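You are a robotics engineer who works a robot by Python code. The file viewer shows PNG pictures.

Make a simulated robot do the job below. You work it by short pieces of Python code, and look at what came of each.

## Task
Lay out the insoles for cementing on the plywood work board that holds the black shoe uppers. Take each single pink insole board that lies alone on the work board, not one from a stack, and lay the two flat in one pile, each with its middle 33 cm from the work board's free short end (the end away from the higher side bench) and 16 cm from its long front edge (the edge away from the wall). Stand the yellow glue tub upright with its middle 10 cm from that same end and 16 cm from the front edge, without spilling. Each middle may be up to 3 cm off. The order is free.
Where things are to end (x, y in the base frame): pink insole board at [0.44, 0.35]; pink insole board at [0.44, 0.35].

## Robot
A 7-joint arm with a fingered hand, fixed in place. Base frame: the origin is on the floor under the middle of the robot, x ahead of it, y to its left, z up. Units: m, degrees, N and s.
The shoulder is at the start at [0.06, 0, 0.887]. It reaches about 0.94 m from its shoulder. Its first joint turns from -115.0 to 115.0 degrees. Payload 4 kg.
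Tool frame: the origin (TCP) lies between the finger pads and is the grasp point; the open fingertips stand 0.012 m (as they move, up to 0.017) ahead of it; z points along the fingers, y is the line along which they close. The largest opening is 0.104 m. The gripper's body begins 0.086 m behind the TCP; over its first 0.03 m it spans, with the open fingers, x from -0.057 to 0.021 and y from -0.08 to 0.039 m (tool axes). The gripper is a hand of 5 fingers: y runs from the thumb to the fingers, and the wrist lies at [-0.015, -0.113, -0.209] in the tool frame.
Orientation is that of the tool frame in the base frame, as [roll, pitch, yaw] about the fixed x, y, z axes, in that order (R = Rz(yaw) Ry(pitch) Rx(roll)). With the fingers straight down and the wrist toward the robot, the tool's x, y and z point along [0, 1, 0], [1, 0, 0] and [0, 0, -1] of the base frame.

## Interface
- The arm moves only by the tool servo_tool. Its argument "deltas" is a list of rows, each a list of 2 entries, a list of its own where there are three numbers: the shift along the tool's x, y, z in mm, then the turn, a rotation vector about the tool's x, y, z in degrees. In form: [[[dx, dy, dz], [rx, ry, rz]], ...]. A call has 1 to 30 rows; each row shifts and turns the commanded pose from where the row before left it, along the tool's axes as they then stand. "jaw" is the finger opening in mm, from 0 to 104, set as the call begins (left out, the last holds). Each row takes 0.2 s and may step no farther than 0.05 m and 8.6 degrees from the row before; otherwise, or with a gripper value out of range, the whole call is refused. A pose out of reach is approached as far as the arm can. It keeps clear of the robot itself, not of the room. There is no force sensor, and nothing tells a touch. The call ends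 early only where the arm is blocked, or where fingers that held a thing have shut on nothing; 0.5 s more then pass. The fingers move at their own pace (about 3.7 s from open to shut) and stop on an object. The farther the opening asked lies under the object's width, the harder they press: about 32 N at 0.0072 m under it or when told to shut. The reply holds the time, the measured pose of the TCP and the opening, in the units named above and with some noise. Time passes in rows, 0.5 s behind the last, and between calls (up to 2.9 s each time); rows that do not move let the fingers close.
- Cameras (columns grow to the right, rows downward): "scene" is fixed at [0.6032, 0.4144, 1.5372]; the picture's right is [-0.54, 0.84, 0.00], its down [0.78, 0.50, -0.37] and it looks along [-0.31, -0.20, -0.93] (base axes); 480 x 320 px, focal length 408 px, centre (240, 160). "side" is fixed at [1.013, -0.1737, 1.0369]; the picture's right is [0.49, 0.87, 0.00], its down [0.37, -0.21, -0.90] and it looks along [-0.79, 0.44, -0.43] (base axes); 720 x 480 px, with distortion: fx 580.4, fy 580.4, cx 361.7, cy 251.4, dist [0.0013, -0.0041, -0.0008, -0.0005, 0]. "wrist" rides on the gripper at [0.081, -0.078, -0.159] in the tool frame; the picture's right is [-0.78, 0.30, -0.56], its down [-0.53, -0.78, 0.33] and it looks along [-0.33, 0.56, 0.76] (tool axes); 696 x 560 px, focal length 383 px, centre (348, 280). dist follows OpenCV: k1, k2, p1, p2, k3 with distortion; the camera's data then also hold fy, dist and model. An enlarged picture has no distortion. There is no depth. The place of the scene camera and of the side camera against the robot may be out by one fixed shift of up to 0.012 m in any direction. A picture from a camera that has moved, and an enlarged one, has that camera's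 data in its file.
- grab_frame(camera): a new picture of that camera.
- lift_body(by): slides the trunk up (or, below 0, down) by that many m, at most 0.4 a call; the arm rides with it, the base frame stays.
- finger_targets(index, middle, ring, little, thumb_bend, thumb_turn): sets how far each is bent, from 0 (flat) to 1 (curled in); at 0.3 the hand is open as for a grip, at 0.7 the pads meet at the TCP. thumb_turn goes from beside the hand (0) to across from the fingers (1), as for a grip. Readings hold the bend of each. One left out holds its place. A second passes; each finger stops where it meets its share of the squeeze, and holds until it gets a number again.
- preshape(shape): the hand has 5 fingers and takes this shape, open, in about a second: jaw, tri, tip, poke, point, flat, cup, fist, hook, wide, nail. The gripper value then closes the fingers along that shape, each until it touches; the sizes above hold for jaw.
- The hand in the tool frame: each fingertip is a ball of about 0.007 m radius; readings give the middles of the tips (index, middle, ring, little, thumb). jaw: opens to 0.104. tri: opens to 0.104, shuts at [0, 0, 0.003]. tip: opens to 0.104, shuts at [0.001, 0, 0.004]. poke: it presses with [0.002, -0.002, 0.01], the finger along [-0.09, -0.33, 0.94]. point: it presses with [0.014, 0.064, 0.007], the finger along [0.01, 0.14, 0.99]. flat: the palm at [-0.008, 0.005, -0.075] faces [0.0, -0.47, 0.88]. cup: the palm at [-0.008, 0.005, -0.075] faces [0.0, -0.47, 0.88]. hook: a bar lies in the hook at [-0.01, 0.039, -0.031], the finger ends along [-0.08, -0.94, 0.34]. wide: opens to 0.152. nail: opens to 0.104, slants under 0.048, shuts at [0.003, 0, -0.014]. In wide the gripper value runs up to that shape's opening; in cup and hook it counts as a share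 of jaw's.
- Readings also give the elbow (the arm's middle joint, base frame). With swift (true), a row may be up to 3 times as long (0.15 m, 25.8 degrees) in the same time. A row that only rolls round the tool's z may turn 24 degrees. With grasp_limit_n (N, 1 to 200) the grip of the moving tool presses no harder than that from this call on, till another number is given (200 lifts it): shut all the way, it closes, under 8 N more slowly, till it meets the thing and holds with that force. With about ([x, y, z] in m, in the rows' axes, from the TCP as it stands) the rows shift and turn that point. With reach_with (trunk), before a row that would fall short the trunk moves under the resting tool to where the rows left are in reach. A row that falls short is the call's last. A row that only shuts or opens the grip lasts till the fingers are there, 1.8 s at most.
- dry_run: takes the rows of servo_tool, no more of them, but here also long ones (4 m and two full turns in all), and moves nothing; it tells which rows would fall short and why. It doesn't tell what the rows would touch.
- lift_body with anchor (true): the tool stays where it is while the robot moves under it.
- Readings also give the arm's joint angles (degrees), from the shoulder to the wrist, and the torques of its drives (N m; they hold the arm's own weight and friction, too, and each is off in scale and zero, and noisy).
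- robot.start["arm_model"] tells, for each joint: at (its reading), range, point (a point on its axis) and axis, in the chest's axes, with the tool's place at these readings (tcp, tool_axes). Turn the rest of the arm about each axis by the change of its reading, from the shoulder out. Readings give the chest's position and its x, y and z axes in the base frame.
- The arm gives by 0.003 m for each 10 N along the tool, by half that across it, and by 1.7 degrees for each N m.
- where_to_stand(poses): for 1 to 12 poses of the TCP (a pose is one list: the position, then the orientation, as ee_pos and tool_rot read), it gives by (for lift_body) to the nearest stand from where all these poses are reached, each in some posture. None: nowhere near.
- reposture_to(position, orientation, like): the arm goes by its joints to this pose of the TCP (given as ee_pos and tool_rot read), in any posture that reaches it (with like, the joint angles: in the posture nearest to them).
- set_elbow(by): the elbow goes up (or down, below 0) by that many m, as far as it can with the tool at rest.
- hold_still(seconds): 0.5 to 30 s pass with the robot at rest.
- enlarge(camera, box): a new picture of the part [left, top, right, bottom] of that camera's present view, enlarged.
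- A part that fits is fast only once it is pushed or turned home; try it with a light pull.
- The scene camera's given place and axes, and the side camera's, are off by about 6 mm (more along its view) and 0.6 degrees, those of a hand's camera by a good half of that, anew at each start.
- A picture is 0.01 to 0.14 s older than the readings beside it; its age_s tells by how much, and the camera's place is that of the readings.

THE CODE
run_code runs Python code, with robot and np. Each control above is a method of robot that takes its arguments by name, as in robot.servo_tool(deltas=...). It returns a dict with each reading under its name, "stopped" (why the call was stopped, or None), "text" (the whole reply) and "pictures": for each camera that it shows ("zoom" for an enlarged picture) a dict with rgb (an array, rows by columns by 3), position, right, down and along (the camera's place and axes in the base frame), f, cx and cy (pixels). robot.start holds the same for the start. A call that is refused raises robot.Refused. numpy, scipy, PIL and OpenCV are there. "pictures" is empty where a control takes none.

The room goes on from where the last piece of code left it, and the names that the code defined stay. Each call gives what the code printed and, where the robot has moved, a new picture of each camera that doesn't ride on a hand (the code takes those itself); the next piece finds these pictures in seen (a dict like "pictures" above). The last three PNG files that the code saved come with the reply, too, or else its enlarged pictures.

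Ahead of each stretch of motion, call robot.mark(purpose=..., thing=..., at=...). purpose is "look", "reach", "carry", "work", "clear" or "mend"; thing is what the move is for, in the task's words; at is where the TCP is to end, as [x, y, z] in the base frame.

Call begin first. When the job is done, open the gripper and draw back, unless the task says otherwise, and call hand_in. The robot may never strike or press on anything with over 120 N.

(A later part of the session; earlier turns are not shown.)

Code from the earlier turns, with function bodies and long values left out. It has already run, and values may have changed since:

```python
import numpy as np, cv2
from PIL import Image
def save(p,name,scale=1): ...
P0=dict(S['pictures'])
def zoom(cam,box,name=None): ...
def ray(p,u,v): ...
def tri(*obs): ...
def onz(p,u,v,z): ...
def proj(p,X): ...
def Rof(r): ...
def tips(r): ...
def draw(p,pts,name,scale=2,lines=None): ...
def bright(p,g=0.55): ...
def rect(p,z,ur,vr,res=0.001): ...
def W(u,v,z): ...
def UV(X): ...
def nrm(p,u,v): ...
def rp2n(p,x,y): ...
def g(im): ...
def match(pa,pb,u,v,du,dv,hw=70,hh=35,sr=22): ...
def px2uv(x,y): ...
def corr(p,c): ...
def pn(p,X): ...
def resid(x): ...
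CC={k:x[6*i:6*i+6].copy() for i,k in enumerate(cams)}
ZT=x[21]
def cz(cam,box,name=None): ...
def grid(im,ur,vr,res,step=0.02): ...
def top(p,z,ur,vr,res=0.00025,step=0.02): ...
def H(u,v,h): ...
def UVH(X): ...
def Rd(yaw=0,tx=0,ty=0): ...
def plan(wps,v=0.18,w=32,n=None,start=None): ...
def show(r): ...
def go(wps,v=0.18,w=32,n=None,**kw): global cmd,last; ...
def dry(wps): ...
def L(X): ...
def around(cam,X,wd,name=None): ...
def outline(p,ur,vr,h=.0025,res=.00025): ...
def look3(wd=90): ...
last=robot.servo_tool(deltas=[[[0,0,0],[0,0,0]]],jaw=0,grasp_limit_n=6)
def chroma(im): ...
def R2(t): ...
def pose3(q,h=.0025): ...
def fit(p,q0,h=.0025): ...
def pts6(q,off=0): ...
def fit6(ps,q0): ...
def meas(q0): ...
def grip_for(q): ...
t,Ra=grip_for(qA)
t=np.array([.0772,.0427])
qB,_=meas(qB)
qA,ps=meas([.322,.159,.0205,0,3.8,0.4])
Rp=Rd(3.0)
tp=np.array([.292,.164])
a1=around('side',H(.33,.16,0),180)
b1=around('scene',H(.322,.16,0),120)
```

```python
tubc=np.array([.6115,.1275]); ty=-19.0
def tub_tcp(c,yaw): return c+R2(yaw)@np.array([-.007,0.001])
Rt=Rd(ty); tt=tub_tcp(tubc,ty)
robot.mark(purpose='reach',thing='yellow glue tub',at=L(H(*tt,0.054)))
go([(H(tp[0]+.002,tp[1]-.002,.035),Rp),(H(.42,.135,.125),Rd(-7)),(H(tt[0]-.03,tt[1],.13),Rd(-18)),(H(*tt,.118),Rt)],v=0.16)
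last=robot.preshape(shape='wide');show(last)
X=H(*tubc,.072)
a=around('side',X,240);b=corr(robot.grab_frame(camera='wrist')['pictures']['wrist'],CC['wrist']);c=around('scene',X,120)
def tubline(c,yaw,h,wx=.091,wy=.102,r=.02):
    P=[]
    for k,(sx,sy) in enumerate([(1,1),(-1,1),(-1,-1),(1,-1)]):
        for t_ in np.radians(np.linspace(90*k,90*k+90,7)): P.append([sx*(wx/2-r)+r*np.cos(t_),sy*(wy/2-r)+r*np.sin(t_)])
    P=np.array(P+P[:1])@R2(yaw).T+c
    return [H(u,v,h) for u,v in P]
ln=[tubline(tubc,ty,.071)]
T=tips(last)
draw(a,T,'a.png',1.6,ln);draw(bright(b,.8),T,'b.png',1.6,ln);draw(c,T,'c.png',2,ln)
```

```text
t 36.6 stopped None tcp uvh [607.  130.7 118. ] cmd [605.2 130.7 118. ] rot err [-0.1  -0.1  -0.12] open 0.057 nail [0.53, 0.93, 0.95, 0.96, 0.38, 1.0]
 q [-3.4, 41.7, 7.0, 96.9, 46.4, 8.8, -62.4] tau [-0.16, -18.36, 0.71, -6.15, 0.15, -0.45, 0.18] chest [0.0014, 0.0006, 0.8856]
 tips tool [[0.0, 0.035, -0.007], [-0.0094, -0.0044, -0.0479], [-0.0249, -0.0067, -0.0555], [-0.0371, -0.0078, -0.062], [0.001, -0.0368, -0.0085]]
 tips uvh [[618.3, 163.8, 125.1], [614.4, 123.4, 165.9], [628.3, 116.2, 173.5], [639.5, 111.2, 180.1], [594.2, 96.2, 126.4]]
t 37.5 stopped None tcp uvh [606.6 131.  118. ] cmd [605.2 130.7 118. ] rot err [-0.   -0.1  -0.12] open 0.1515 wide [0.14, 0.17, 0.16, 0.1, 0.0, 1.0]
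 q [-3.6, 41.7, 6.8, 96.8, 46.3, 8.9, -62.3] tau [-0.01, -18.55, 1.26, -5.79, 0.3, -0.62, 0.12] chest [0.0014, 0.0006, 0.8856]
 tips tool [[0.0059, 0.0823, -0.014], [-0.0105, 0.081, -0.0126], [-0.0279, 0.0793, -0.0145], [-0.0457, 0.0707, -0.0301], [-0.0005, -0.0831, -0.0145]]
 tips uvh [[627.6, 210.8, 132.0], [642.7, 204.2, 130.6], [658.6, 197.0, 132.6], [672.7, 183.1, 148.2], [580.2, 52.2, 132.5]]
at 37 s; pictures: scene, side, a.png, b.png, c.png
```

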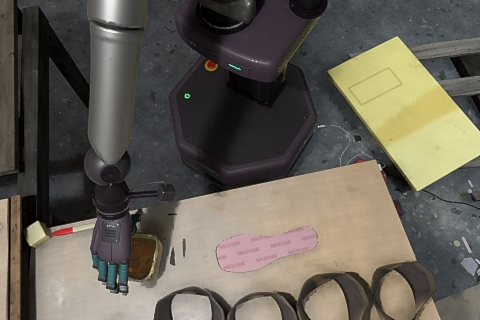

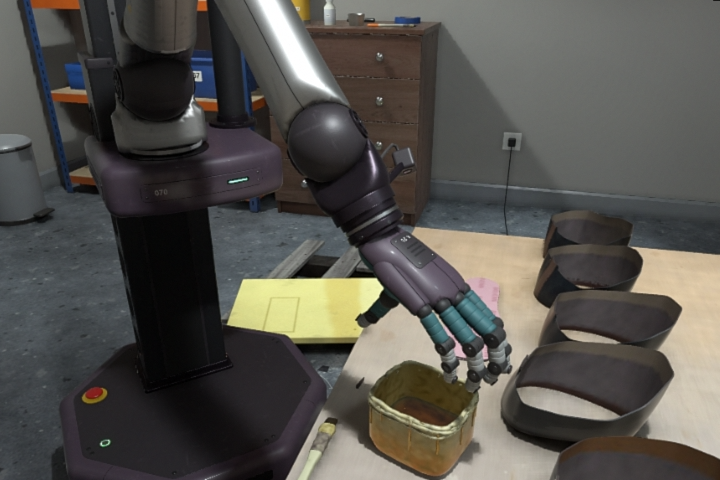

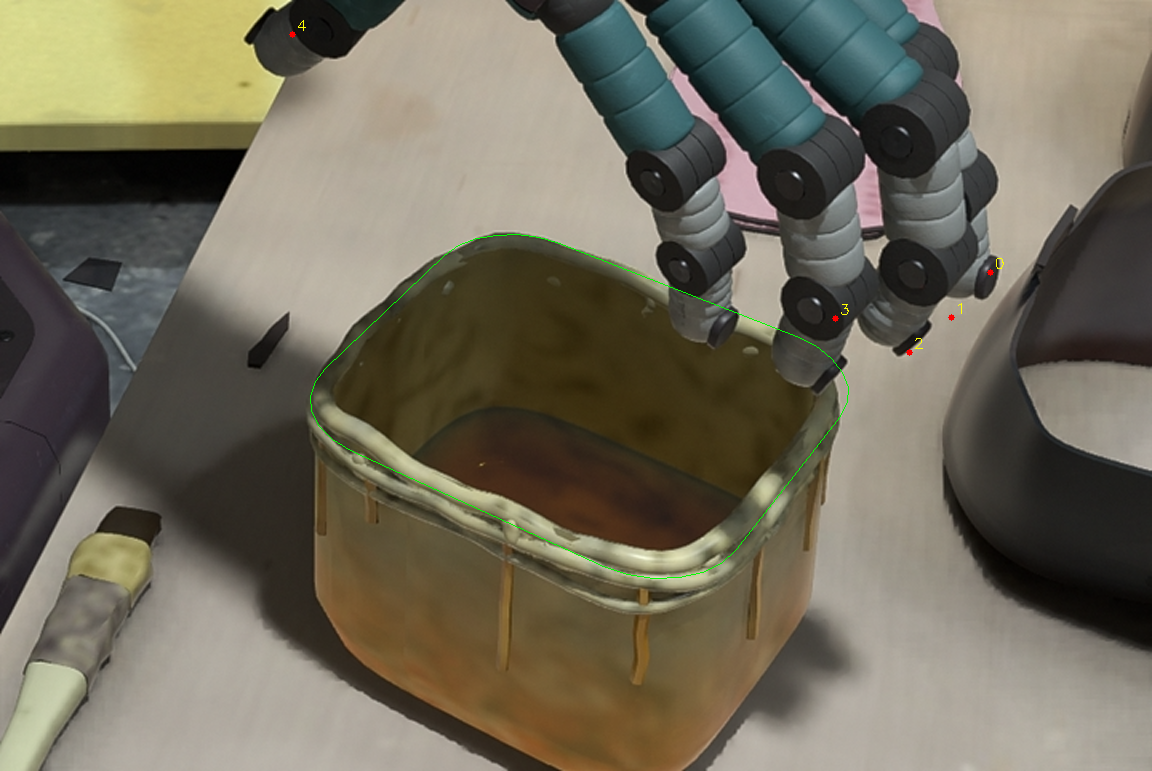

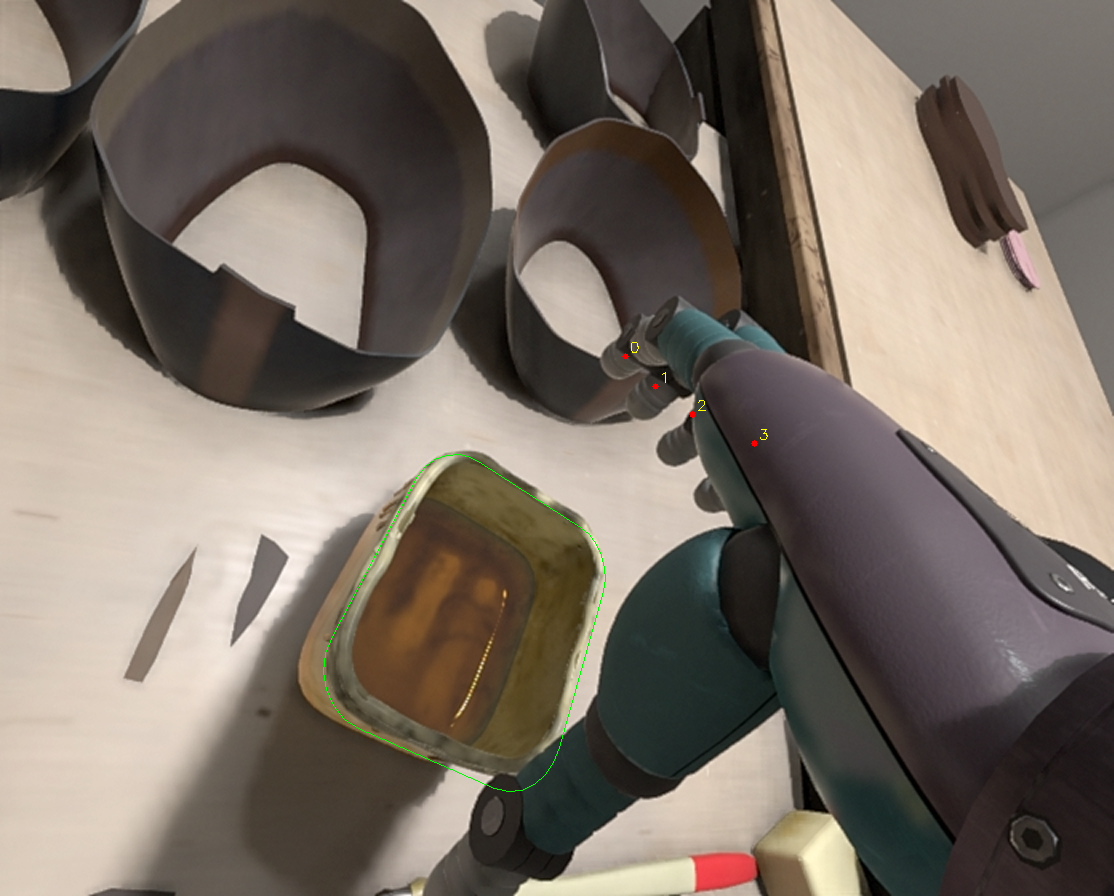

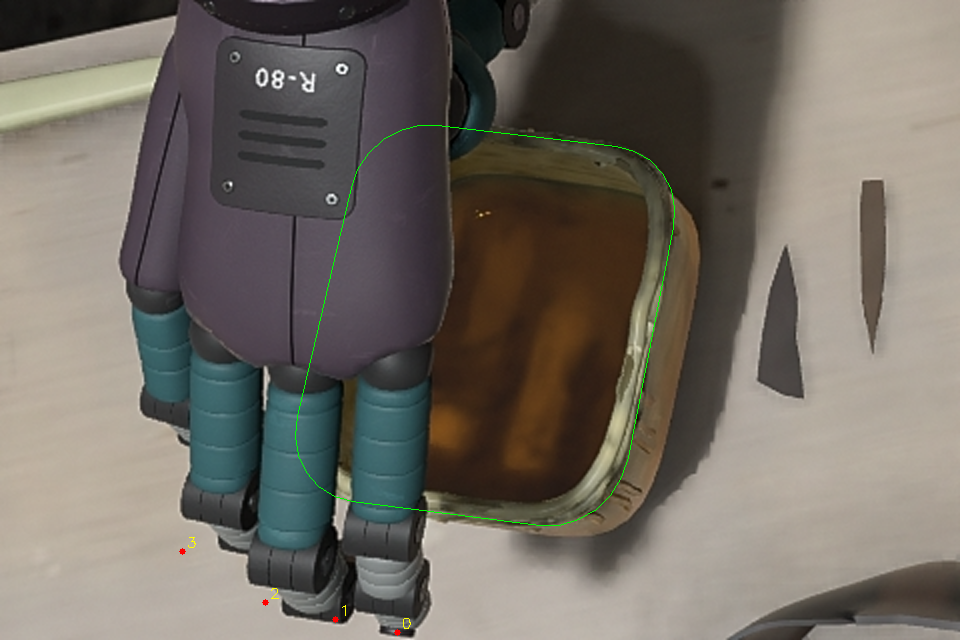

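```python
go([(H(*tt,.052),Rt)],v=0.07,jaw=124,grasp_limit_n=14)
def look_t(X,yaw,h):
    a=around('side',H(X[0],X[1],h),270);b=corr(robot.grab_frame(camera='wrist')['pictures']['wrist'],CC['wrist']);c=around('scene',H(X[0],X[1],h),135)
    ln=[tubline(np.array(X),yaw,h)];T=tips(last)
    draw(a,T,'a.png',1.6,ln);draw(bright(b,.7),T,'b.png',1.6,ln);draw(c,T,'c.png',2,ln)
    return a,b,c
a,b,c=look_t(tubc,ty,.071)
```

```text
t 39.3 stopped None tcp uvh [605.9 130.7  50.8] cmd [605.2 130.7  52. ] rot err [ 0.   -0.   -0.12] open 0.1235 wide [0.25, 0.25, 0.23, 0.17, 0.0, 1.0]
 q [5.4, 52.0, 19.1, 95.8, 43.7, -1.4, -67.6] tau [0.36, -18.75, 2.37, -4.84, 0.02, -0.51, 0.12] chest [0.0015, 0.0005, 0.8856]
 tips tool [[0.0055, 0.0694, -0.0026], [-0.011, 0.0691, -0.0023], [-0.0263, 0.0694, -0.0056], [-0.0439, 0.0666, -0.0258], [-0.0004, -0.0693, -0.0034]]
 tips uvh [[623.2, 198.1, 53.4], [638.7, 192.5, 53.1], [653.2, 187.8, 56.4], [669.0, 179.5, 76.6], [583.9, 65.0, 54.2]]
at 39 s; pictures: scene, side, a.png, b.png, c.png
```

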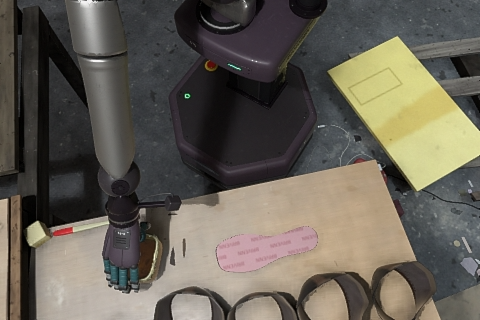

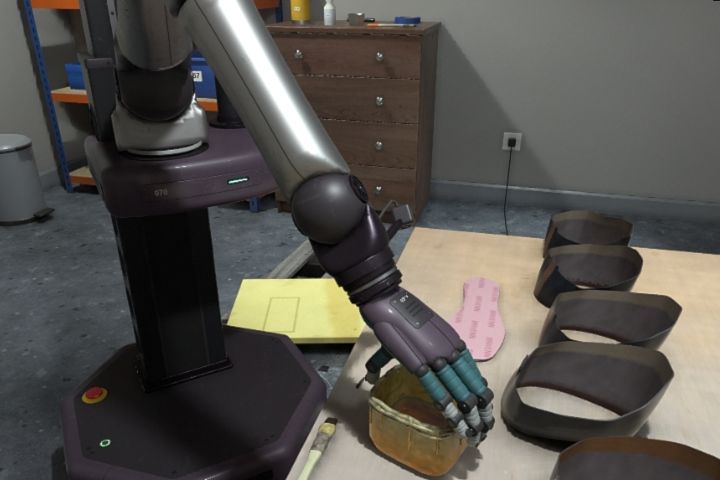

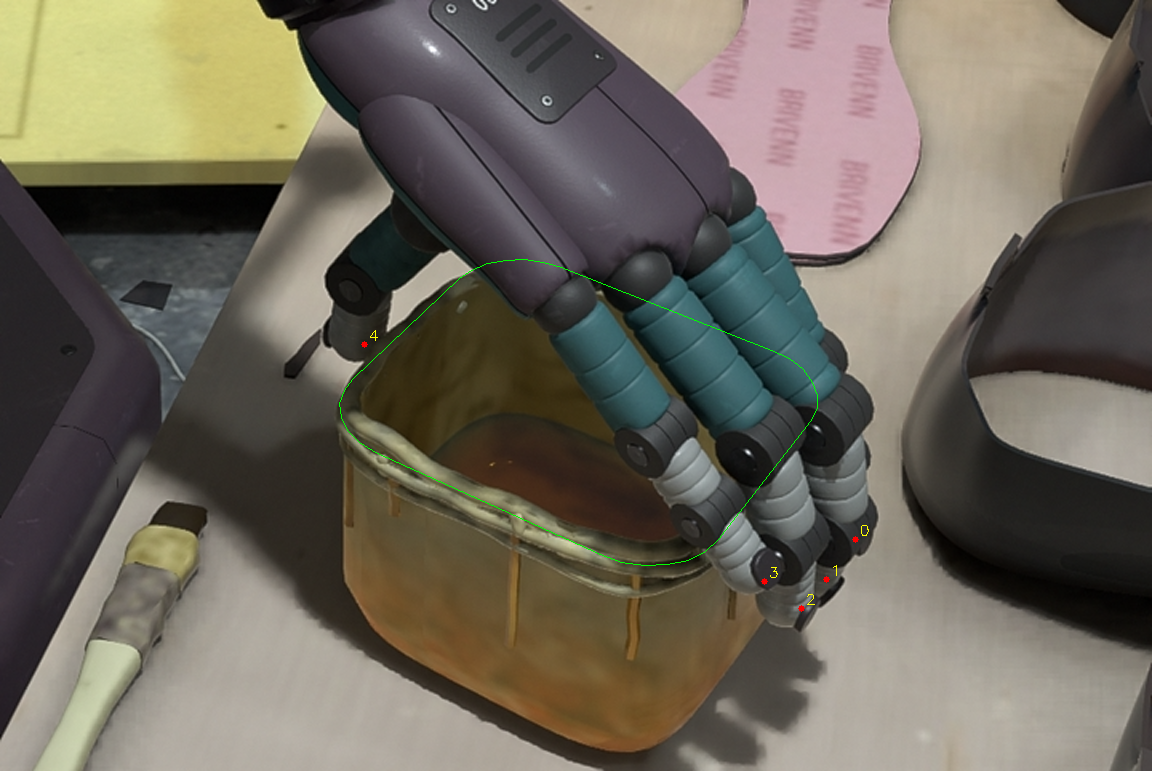

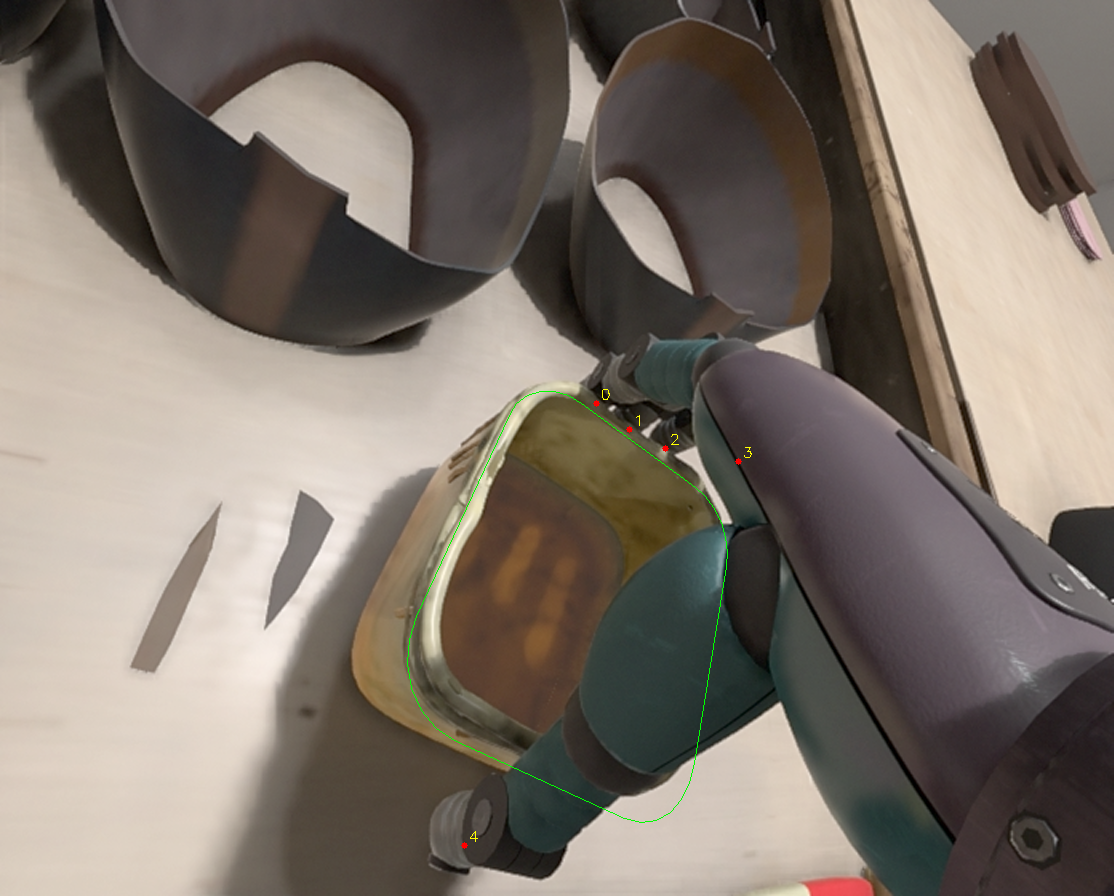

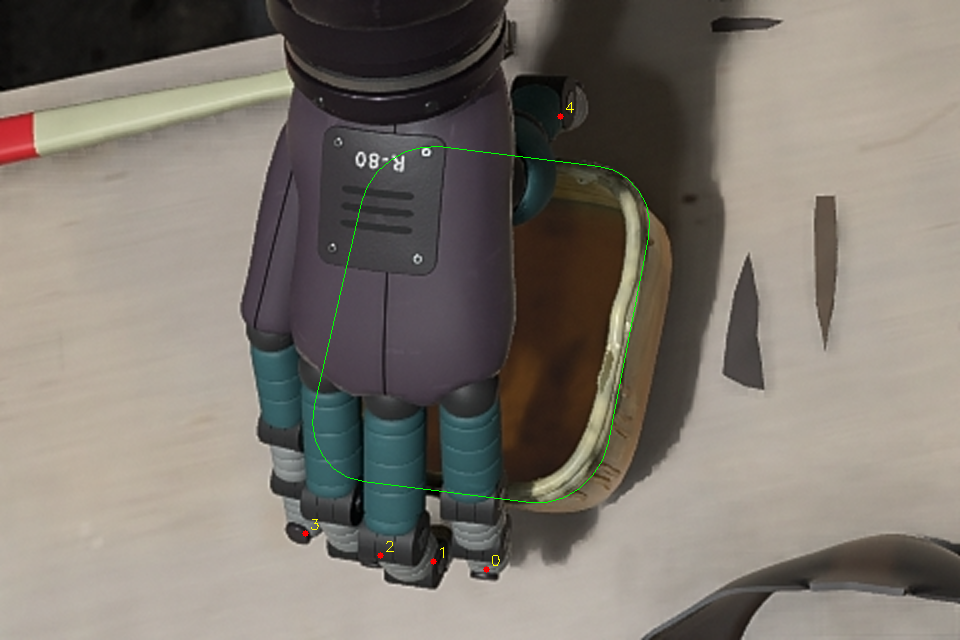

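```python
last=robot.servo_tool(deltas=[[[0,0,0],[0,0,0]]],jaw=80,grasp_limit_n=14);show(last)
if last['stopped'] is None and last['opening']>0.088:
    robot.mark(purpose='carry',thing='yellow glue tub',at=L(H(.091,.162,0.052)))
    go([(H(*tt,.066),Rt),(H(tt[0]-.004,tt[1]-.002,.078),Rt)],n=6)
a,b,c=look_t(tubc-[.004,.002],ty,.097)
```

```text
t 40.4 stopped None tcp uvh [605.  132.3  52. ] cmd [605.2 130.7  52. ] rot err [ 0.    0.1  -0.12] open 0.1051 wide [0.28, 0.33, 0.34, 0.36, 0.34, 0.97]
 q [5.0, 51.7, 18.5, 95.8, 43.9, -1.0, -67.5] tau [-0.48, -17.41, 1.35, -4.84, 0.14, -0.41, 0.23] chest [0.001, 0.0004, 0.8857]
 tips tool [[0.0059, 0.0617, 0.001], [-0.011, 0.0553, 0.0049], [-0.0274, 0.0535, -0.0008], [-0.0429, 0.052, -0.0174], [-0.0007, -0.0645, 0.0]]
 tips uvh [[619.3, 192.6, 51.0], [633.3, 181.1, 47.1], [648.2, 174.1, 52.8], [662.4, 167.6, 69.3], [584.8, 71.0, 52.0]]
t 42.2 stopped None tcp uvh [602.9 128.9  77.8] cmd [601.2 128.7  78. ] rot err [-0.1   0.1  -0.12] open 0.0975 wide [0.3, 0.33, 0.34, 0.35, 0.35, 0.97]
 q [2.4, 47.3, 15.3, 97.2, 44.9, 1.8, -65.5] tau [-0.4, -19.96, 1.78, -5.47, 0.13, -0.46, 0.2] chest [0.0015, 0.0005, 0.8856]
 tips tool [[0.0057, 0.0598, 0.0011], [-0.011, 0.0553, 0.0049], [-0.0274, 0.0535, -0.0008], [-0.0424, 0.0532, -0.0173], [-0.0013, -0.0612, 0.0013]]
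 tips uvh [[616.8, 187.3, 76.8], [631.2, 177.7, 73.0], [646.1, 170.6, 78.7], [660.2, 165.5, 95.1], [584.3, 70.6, 76.4]]
at 42 s; pictures: scene, side, a.png, b.png, c.png
```

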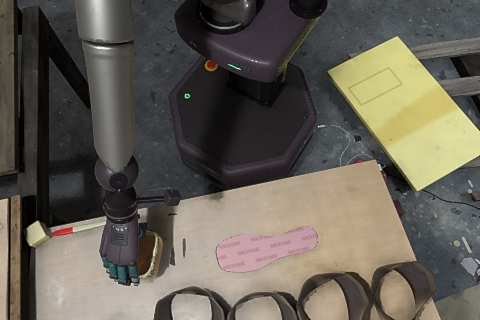

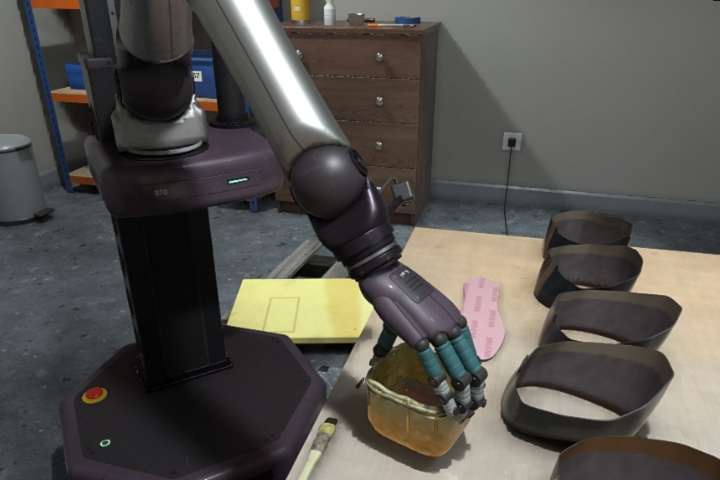

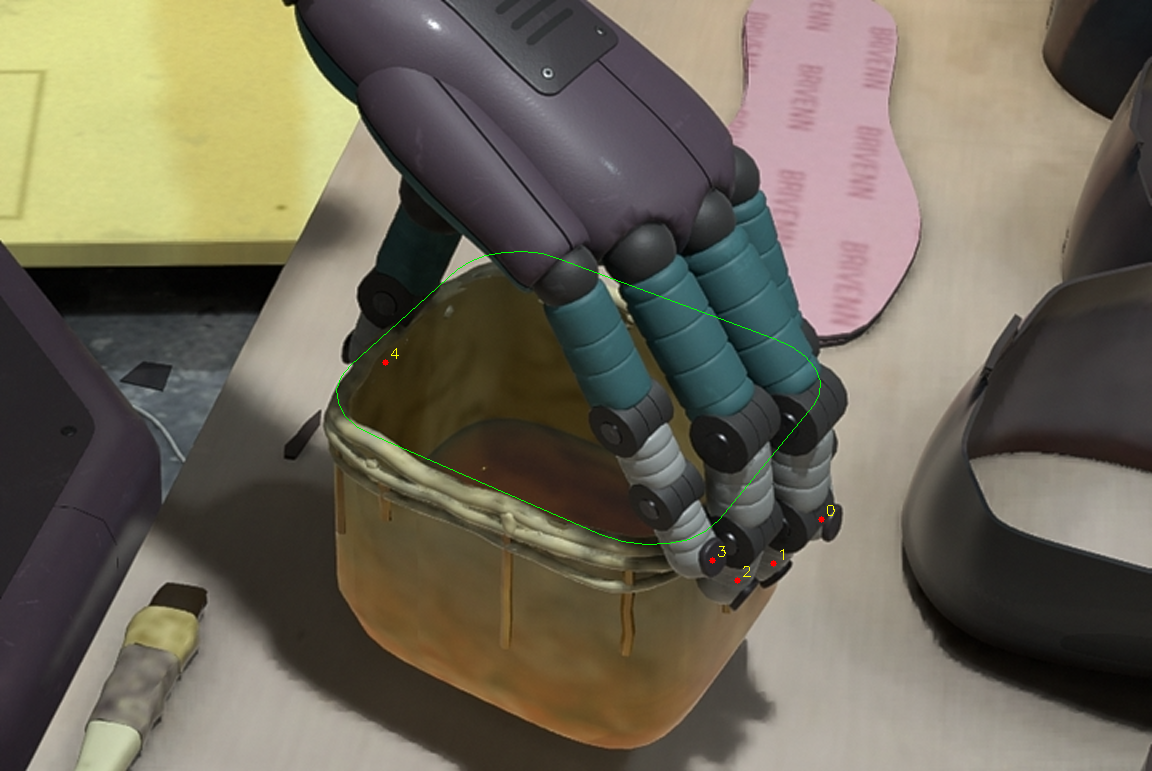

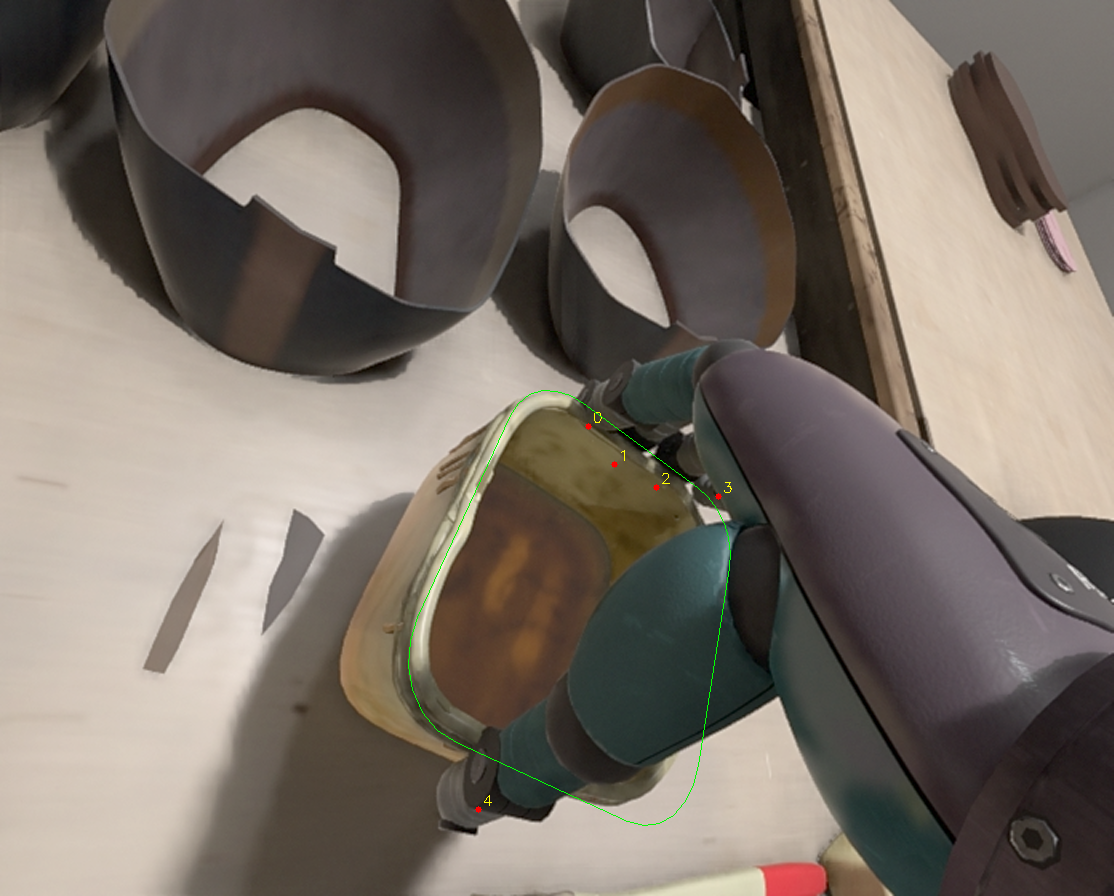

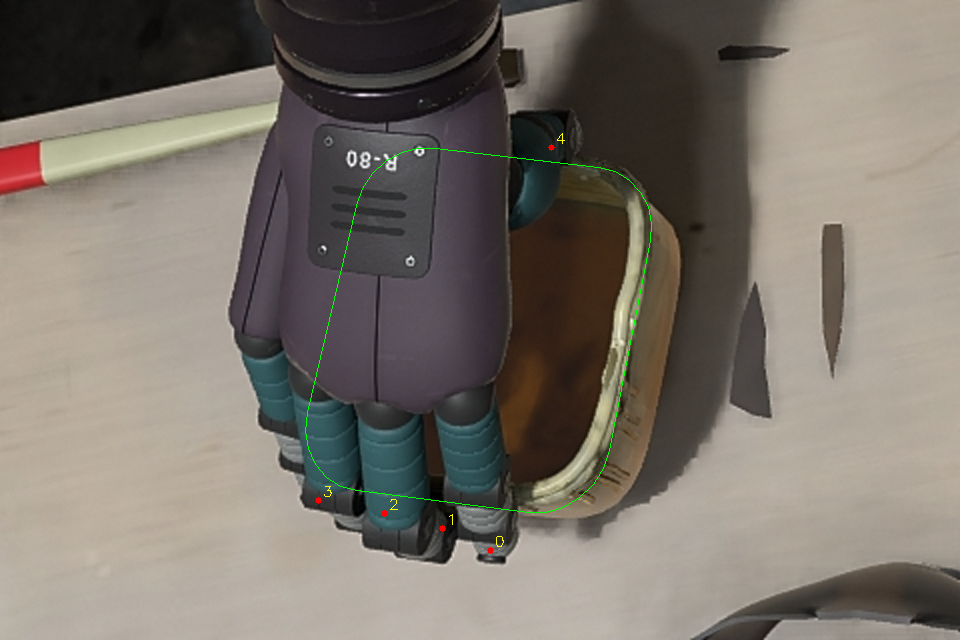

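```python
te=np.array([.090,.162])
dry([(H(.50,.112,.094),Rt),(H(.30,.12,.098),Rt),(H(.12,.155,.088),Rt),(H(*te,.052),Rt),(H(*te,.12),Rt)])
go([(H(.50,.114,.094),Rt),(H(.30,.122,.098),Rt),(H(.12,.155,.088),Rt),(H(*te,.070),Rt)],v=0.11)
a,b,c=look_t(te+[.007,-.005],ty,.087)
```

```text
every row is in reach
fingertips at the last pose, as now bent (base frame): [[0.329, 0.555, 0.678], [0.331, 0.537, 0.675], [0.337, 0.522, 0.68], [0.343, 0.507, 0.697], [0.222, 0.496, 0.679]]
t 48.0 stopped None tcp uvh [ 92.7 163.1  69. ] cmd [ 90. 162.  70.] rot err [-0.1   0.   -0.12] open 0.0976 wide [0.31, 0.33, 0.34, 0.35, 0.36, 0.98]
 q [-51.5, 54.1, 32.9, 94.1, 88.4, -48.2, -65.0] tau [-0.49, -19.29, 2.97, -4.61, -0.71, -0.44, 0.18] chest [0.0003, 0.0014, 0.8875]
 tips tool [[0.006, 0.0595, 0.0019], [-0.011, 0.0553, 0.0049], [-0.028, 0.0541, 0.0007], [-0.0424, 0.0532, -0.0173], [-0.0017, -0.0591, 0.0007]]
 tips uvh [[106.3, 221.4, 67.2], [121.0, 211.9, 64.2], [136.7, 205.3, 68.4], [150.0, 199.7, 86.4], [75.2, 106.7, 68.2]]
at 48 s; pictures: scene, side, a.png, b.png, c.png
```

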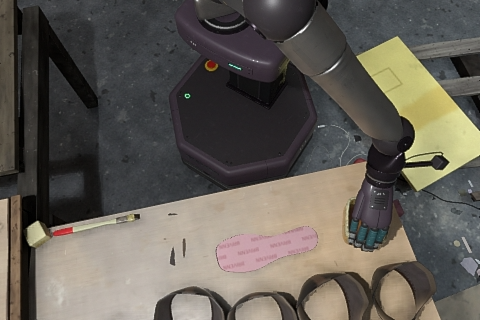

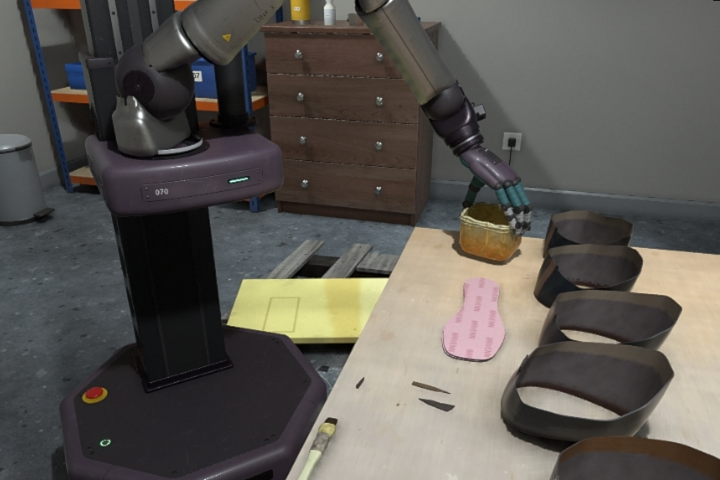

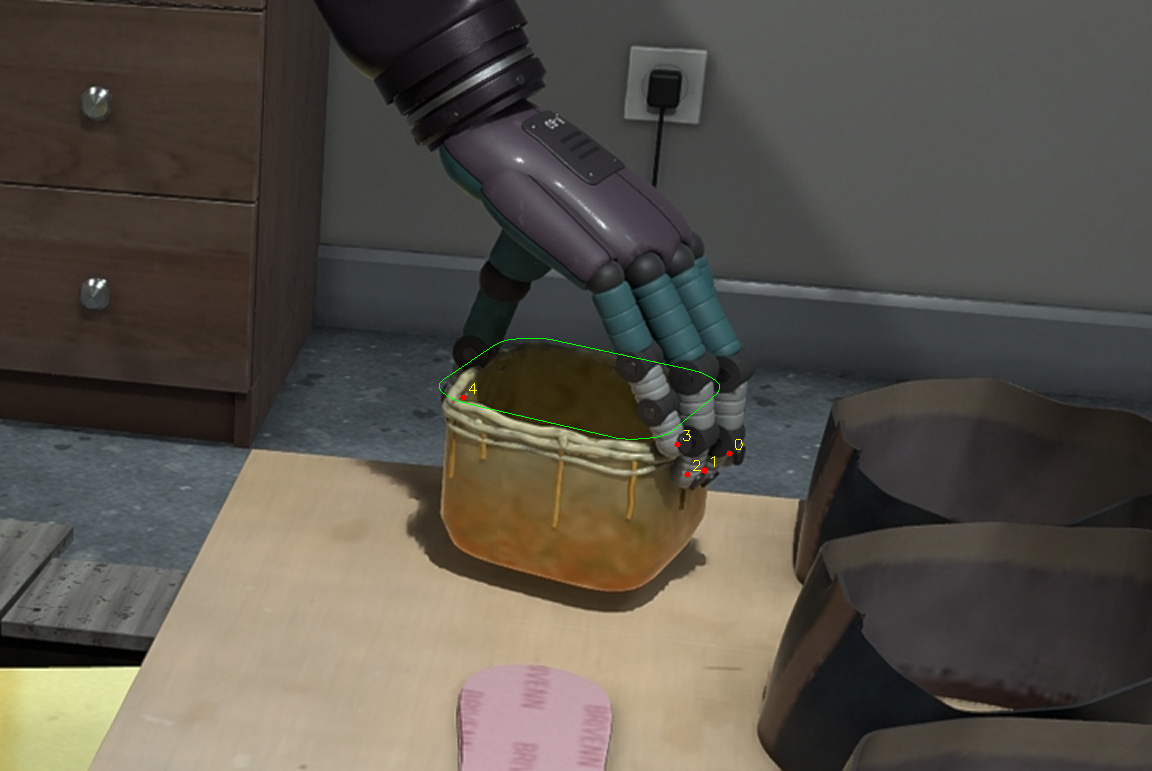

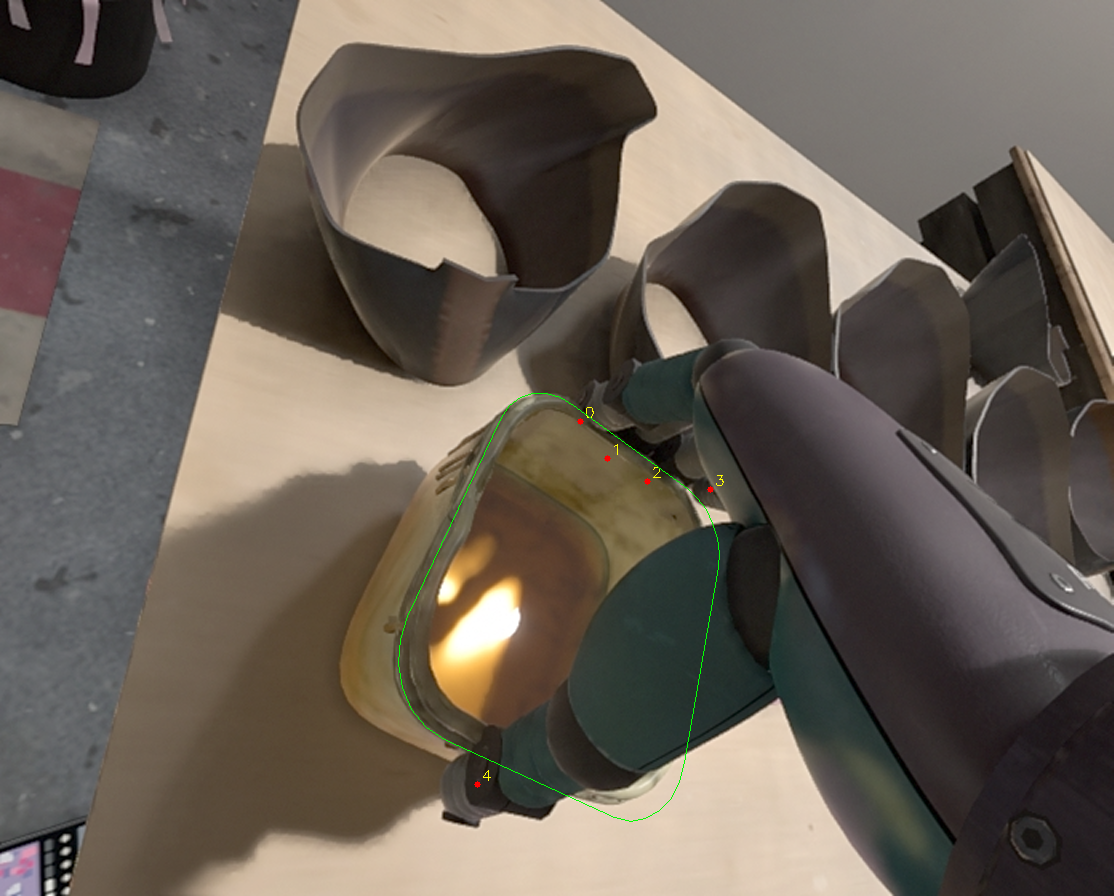

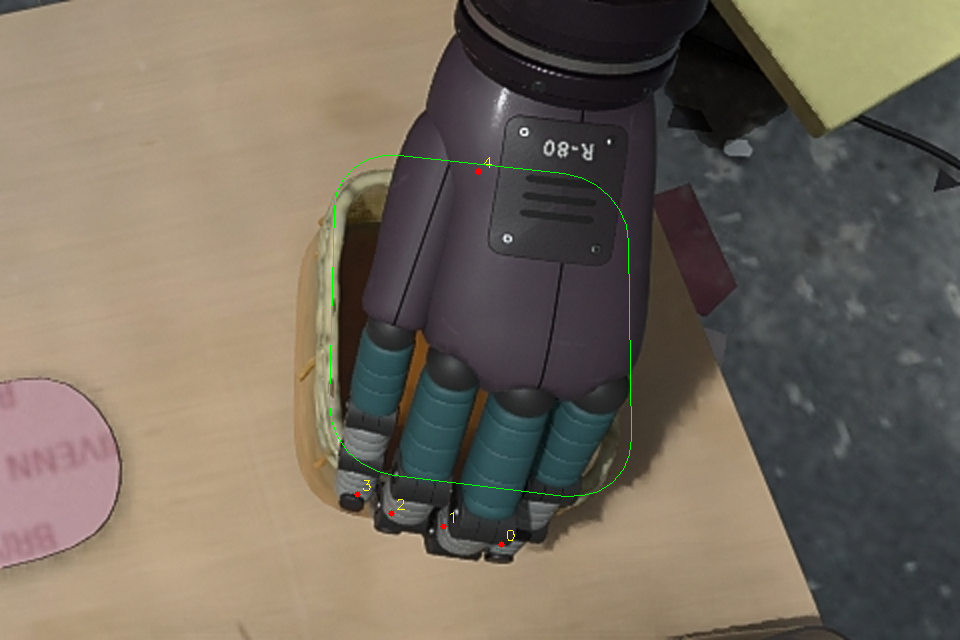

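```python
te=np.array([.087,.161])
robot.mark(purpose='carry',thing='yellow glue tub',at=L(H(*te,0.052)))
go([(H(*te,.060),Rt),(H(*te,.0515),Rt)],n=6)
robot.mark(purpose='clear',thing='yellow glue tub',at=L(H(.075,.09,0.20)))
last=robot.servo_tool(deltas=[[[0,0,0],[0,0,0]]],jaw=122);show(last)
a,b,c=look_t([.098,.159],ty,.071)
```

```text
t 49.8 stopped None tcp uvh [ 86.1 162.1  56.5] cmd [ 87.  161.   51.5] rot err [-0.4   0.   -0.02] open 0.1035 wide [0.29, 0.34, 0.34, 0.35, 0.33, 0.98]
 q [-52.7, 56.0, 32.2, 93.4, 86.7, -48.4, -62.9] tau [-0.07, -13.18, 2.15, -1.64, 0.48, 0.2, -0.02] chest [-0.0001, 0.0007, 0.8881]
 tips tool [[0.006, 0.0603, 0.0021], [-0.0106, 0.054, 0.0047], [-0.028, 0.0541, 0.0007], [-0.0424, 0.0532, -0.0173], [-0.0022, -0.062, 0.0001]]
 tips uvh [[100.0, 221.1, 54.8], [113.7, 209.7, 52.2], [130.2, 204.1, 56.2], [143.4, 198.5, 74.2], [68.0, 102.7, 56.0]]
t 51.4 stopped None tcp uvh [ 86.8 160.1  50.4] cmd [ 87.  161.   51.5] rot err [ 0.1  -0.1  -0.02] open 0.1229 wide [0.26, 0.25, 0.24, 0.2, 0.0, 1.0]
 q [-52.7, 56.5, 32.0, 93.5, 86.3, -48.1, -62.6] tau [-0.07, -19.12, 3.13, -4.16, -0.5, -0.49, 0.16] chest [0.0005, 0.0025, 0.8877]
 tips tool [[0.0053, 0.0672, -0.0014], [-0.0118, 0.068, -0.001], [-0.0279, 0.0688, -0.005], [-0.0424, 0.0638, -0.0244], [0.0001, -0.0694, -0.0041]]
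 tips uvh [[103.7, 225.4, 51.7], [120.1, 220.6, 51.3], [135.6, 216.1, 55.3], [147.6, 206.7, 74.8], [64.1, 94.5, 54.6]]
at 51 s; pictures: scene, side, a.png, b.png, c.png
```

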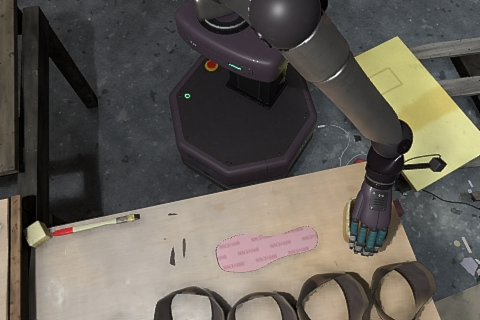

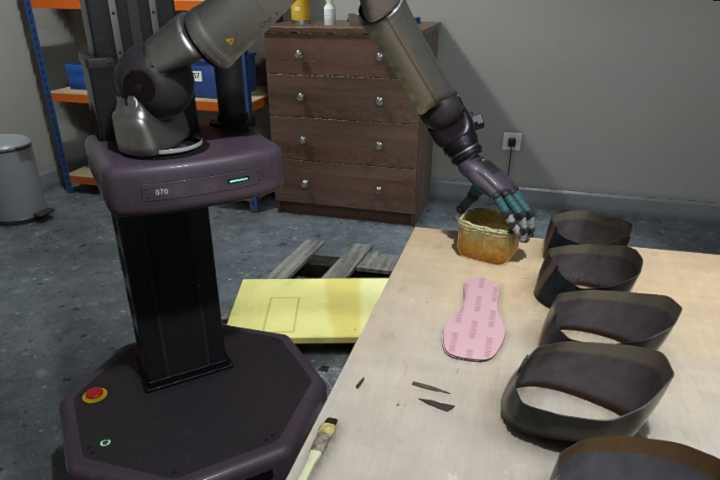

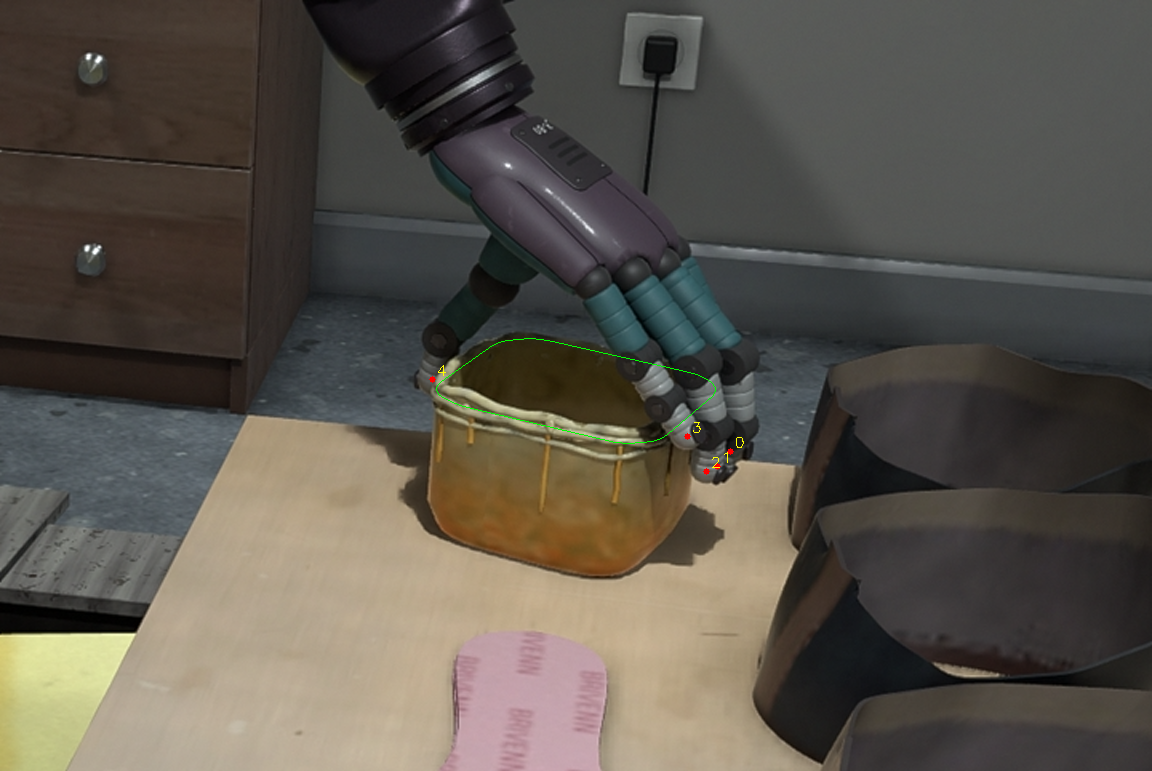

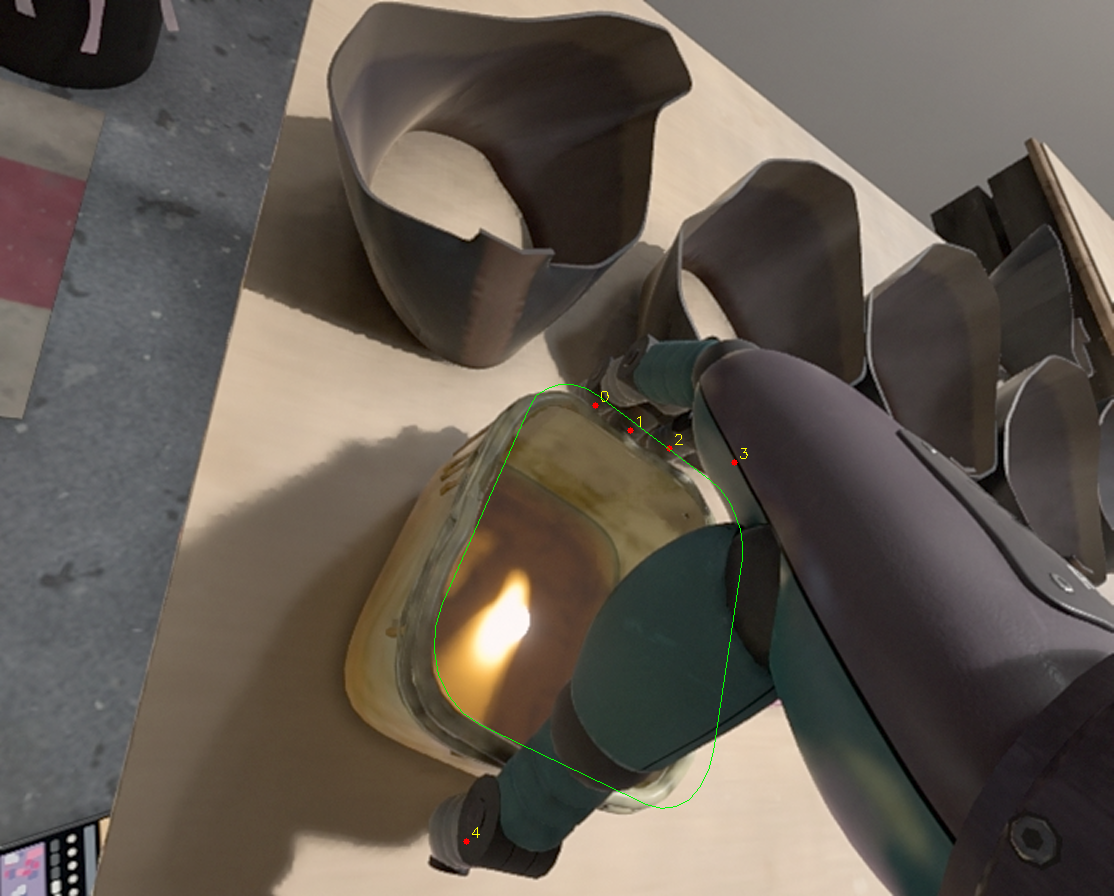

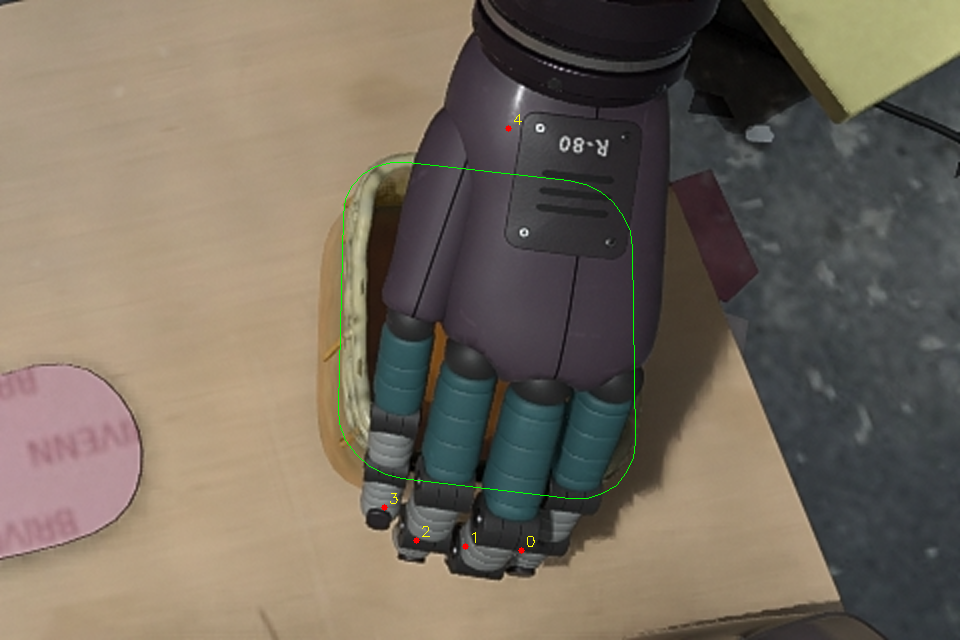

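```python
robot.mark(purpose='clear',thing='yellow glue tub',at=L(H(.06,.04,0.21)))
go([(H(te[0],te[1]-.001,.10),Rt),(H(.08,.135,.16),Rt),(H(.06,.04,.21),Rt)],v=0.14)
qP,ps=meas([.322,.159,.005,0,0,0.5])
X=H(.096,.157,.071)
c=around('scene',X,120);a=around('side',X,180)
Image.fromarray(np.hstack([top(p,ZT+.071,(.0,.2),(.06,.26),.00033) for p in (c,a)])).save('a.png')
now=robot.grab_frame(camera='scene')['pictures']['scene']
Image.fromarray(np.vstack([top(corr(p,CC['scene']),ZT,(-.05,.9),(-.05,.35),.0007,0.05) for p in (P0['scene'],now)])).save('b.png')
save(robot.grab_frame(camera='wrist')['pictures']['wrist'],'c.png',1.5)
print(H(*qP[:3]))
```

```text
t 53.9 stopped None tcp uvh [ 60.7  38.7 209. ] cmd [ 60.  40. 210.] rot err [-0.   -0.1  -0.02] open 0.1228 wide [0.26, 0.25, 0.24, 0.2, 0.0, 1.0]
 q [-49.9, 29.8, 47.4, 109.3, 107.7, -58.5, -68.7] tau [0.07, -13.11, 2.72, -4.93, -0.57, -0.29, 0.14] chest [0.0002, 0.0021, 0.8877]
 tips tool [[0.0067, 0.0668, -0.0024], [-0.0118, 0.068, -0.001], [-0.0279, 0.0688, -0.005], [-0.0433, 0.0646, -0.0255], [0.0001, -0.0694, -0.0041]]
 tips uvh [[76.1, 104.1, 211.4], [94.0, 99.2, 210.0], [109.4, 94.7, 214.1], [122.6, 85.8, 234.6], [38.0, -26.8, 213.1]]
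mid uvh [321.8 159.5   3.9] roll,pitch,yaw [-0.3  0.8  0.3] n [307, 304] res 0.4
[0.4385 0.3568 0.5643]
at 54 s; pictures: scene, side, a.png, b.png, c.png
```

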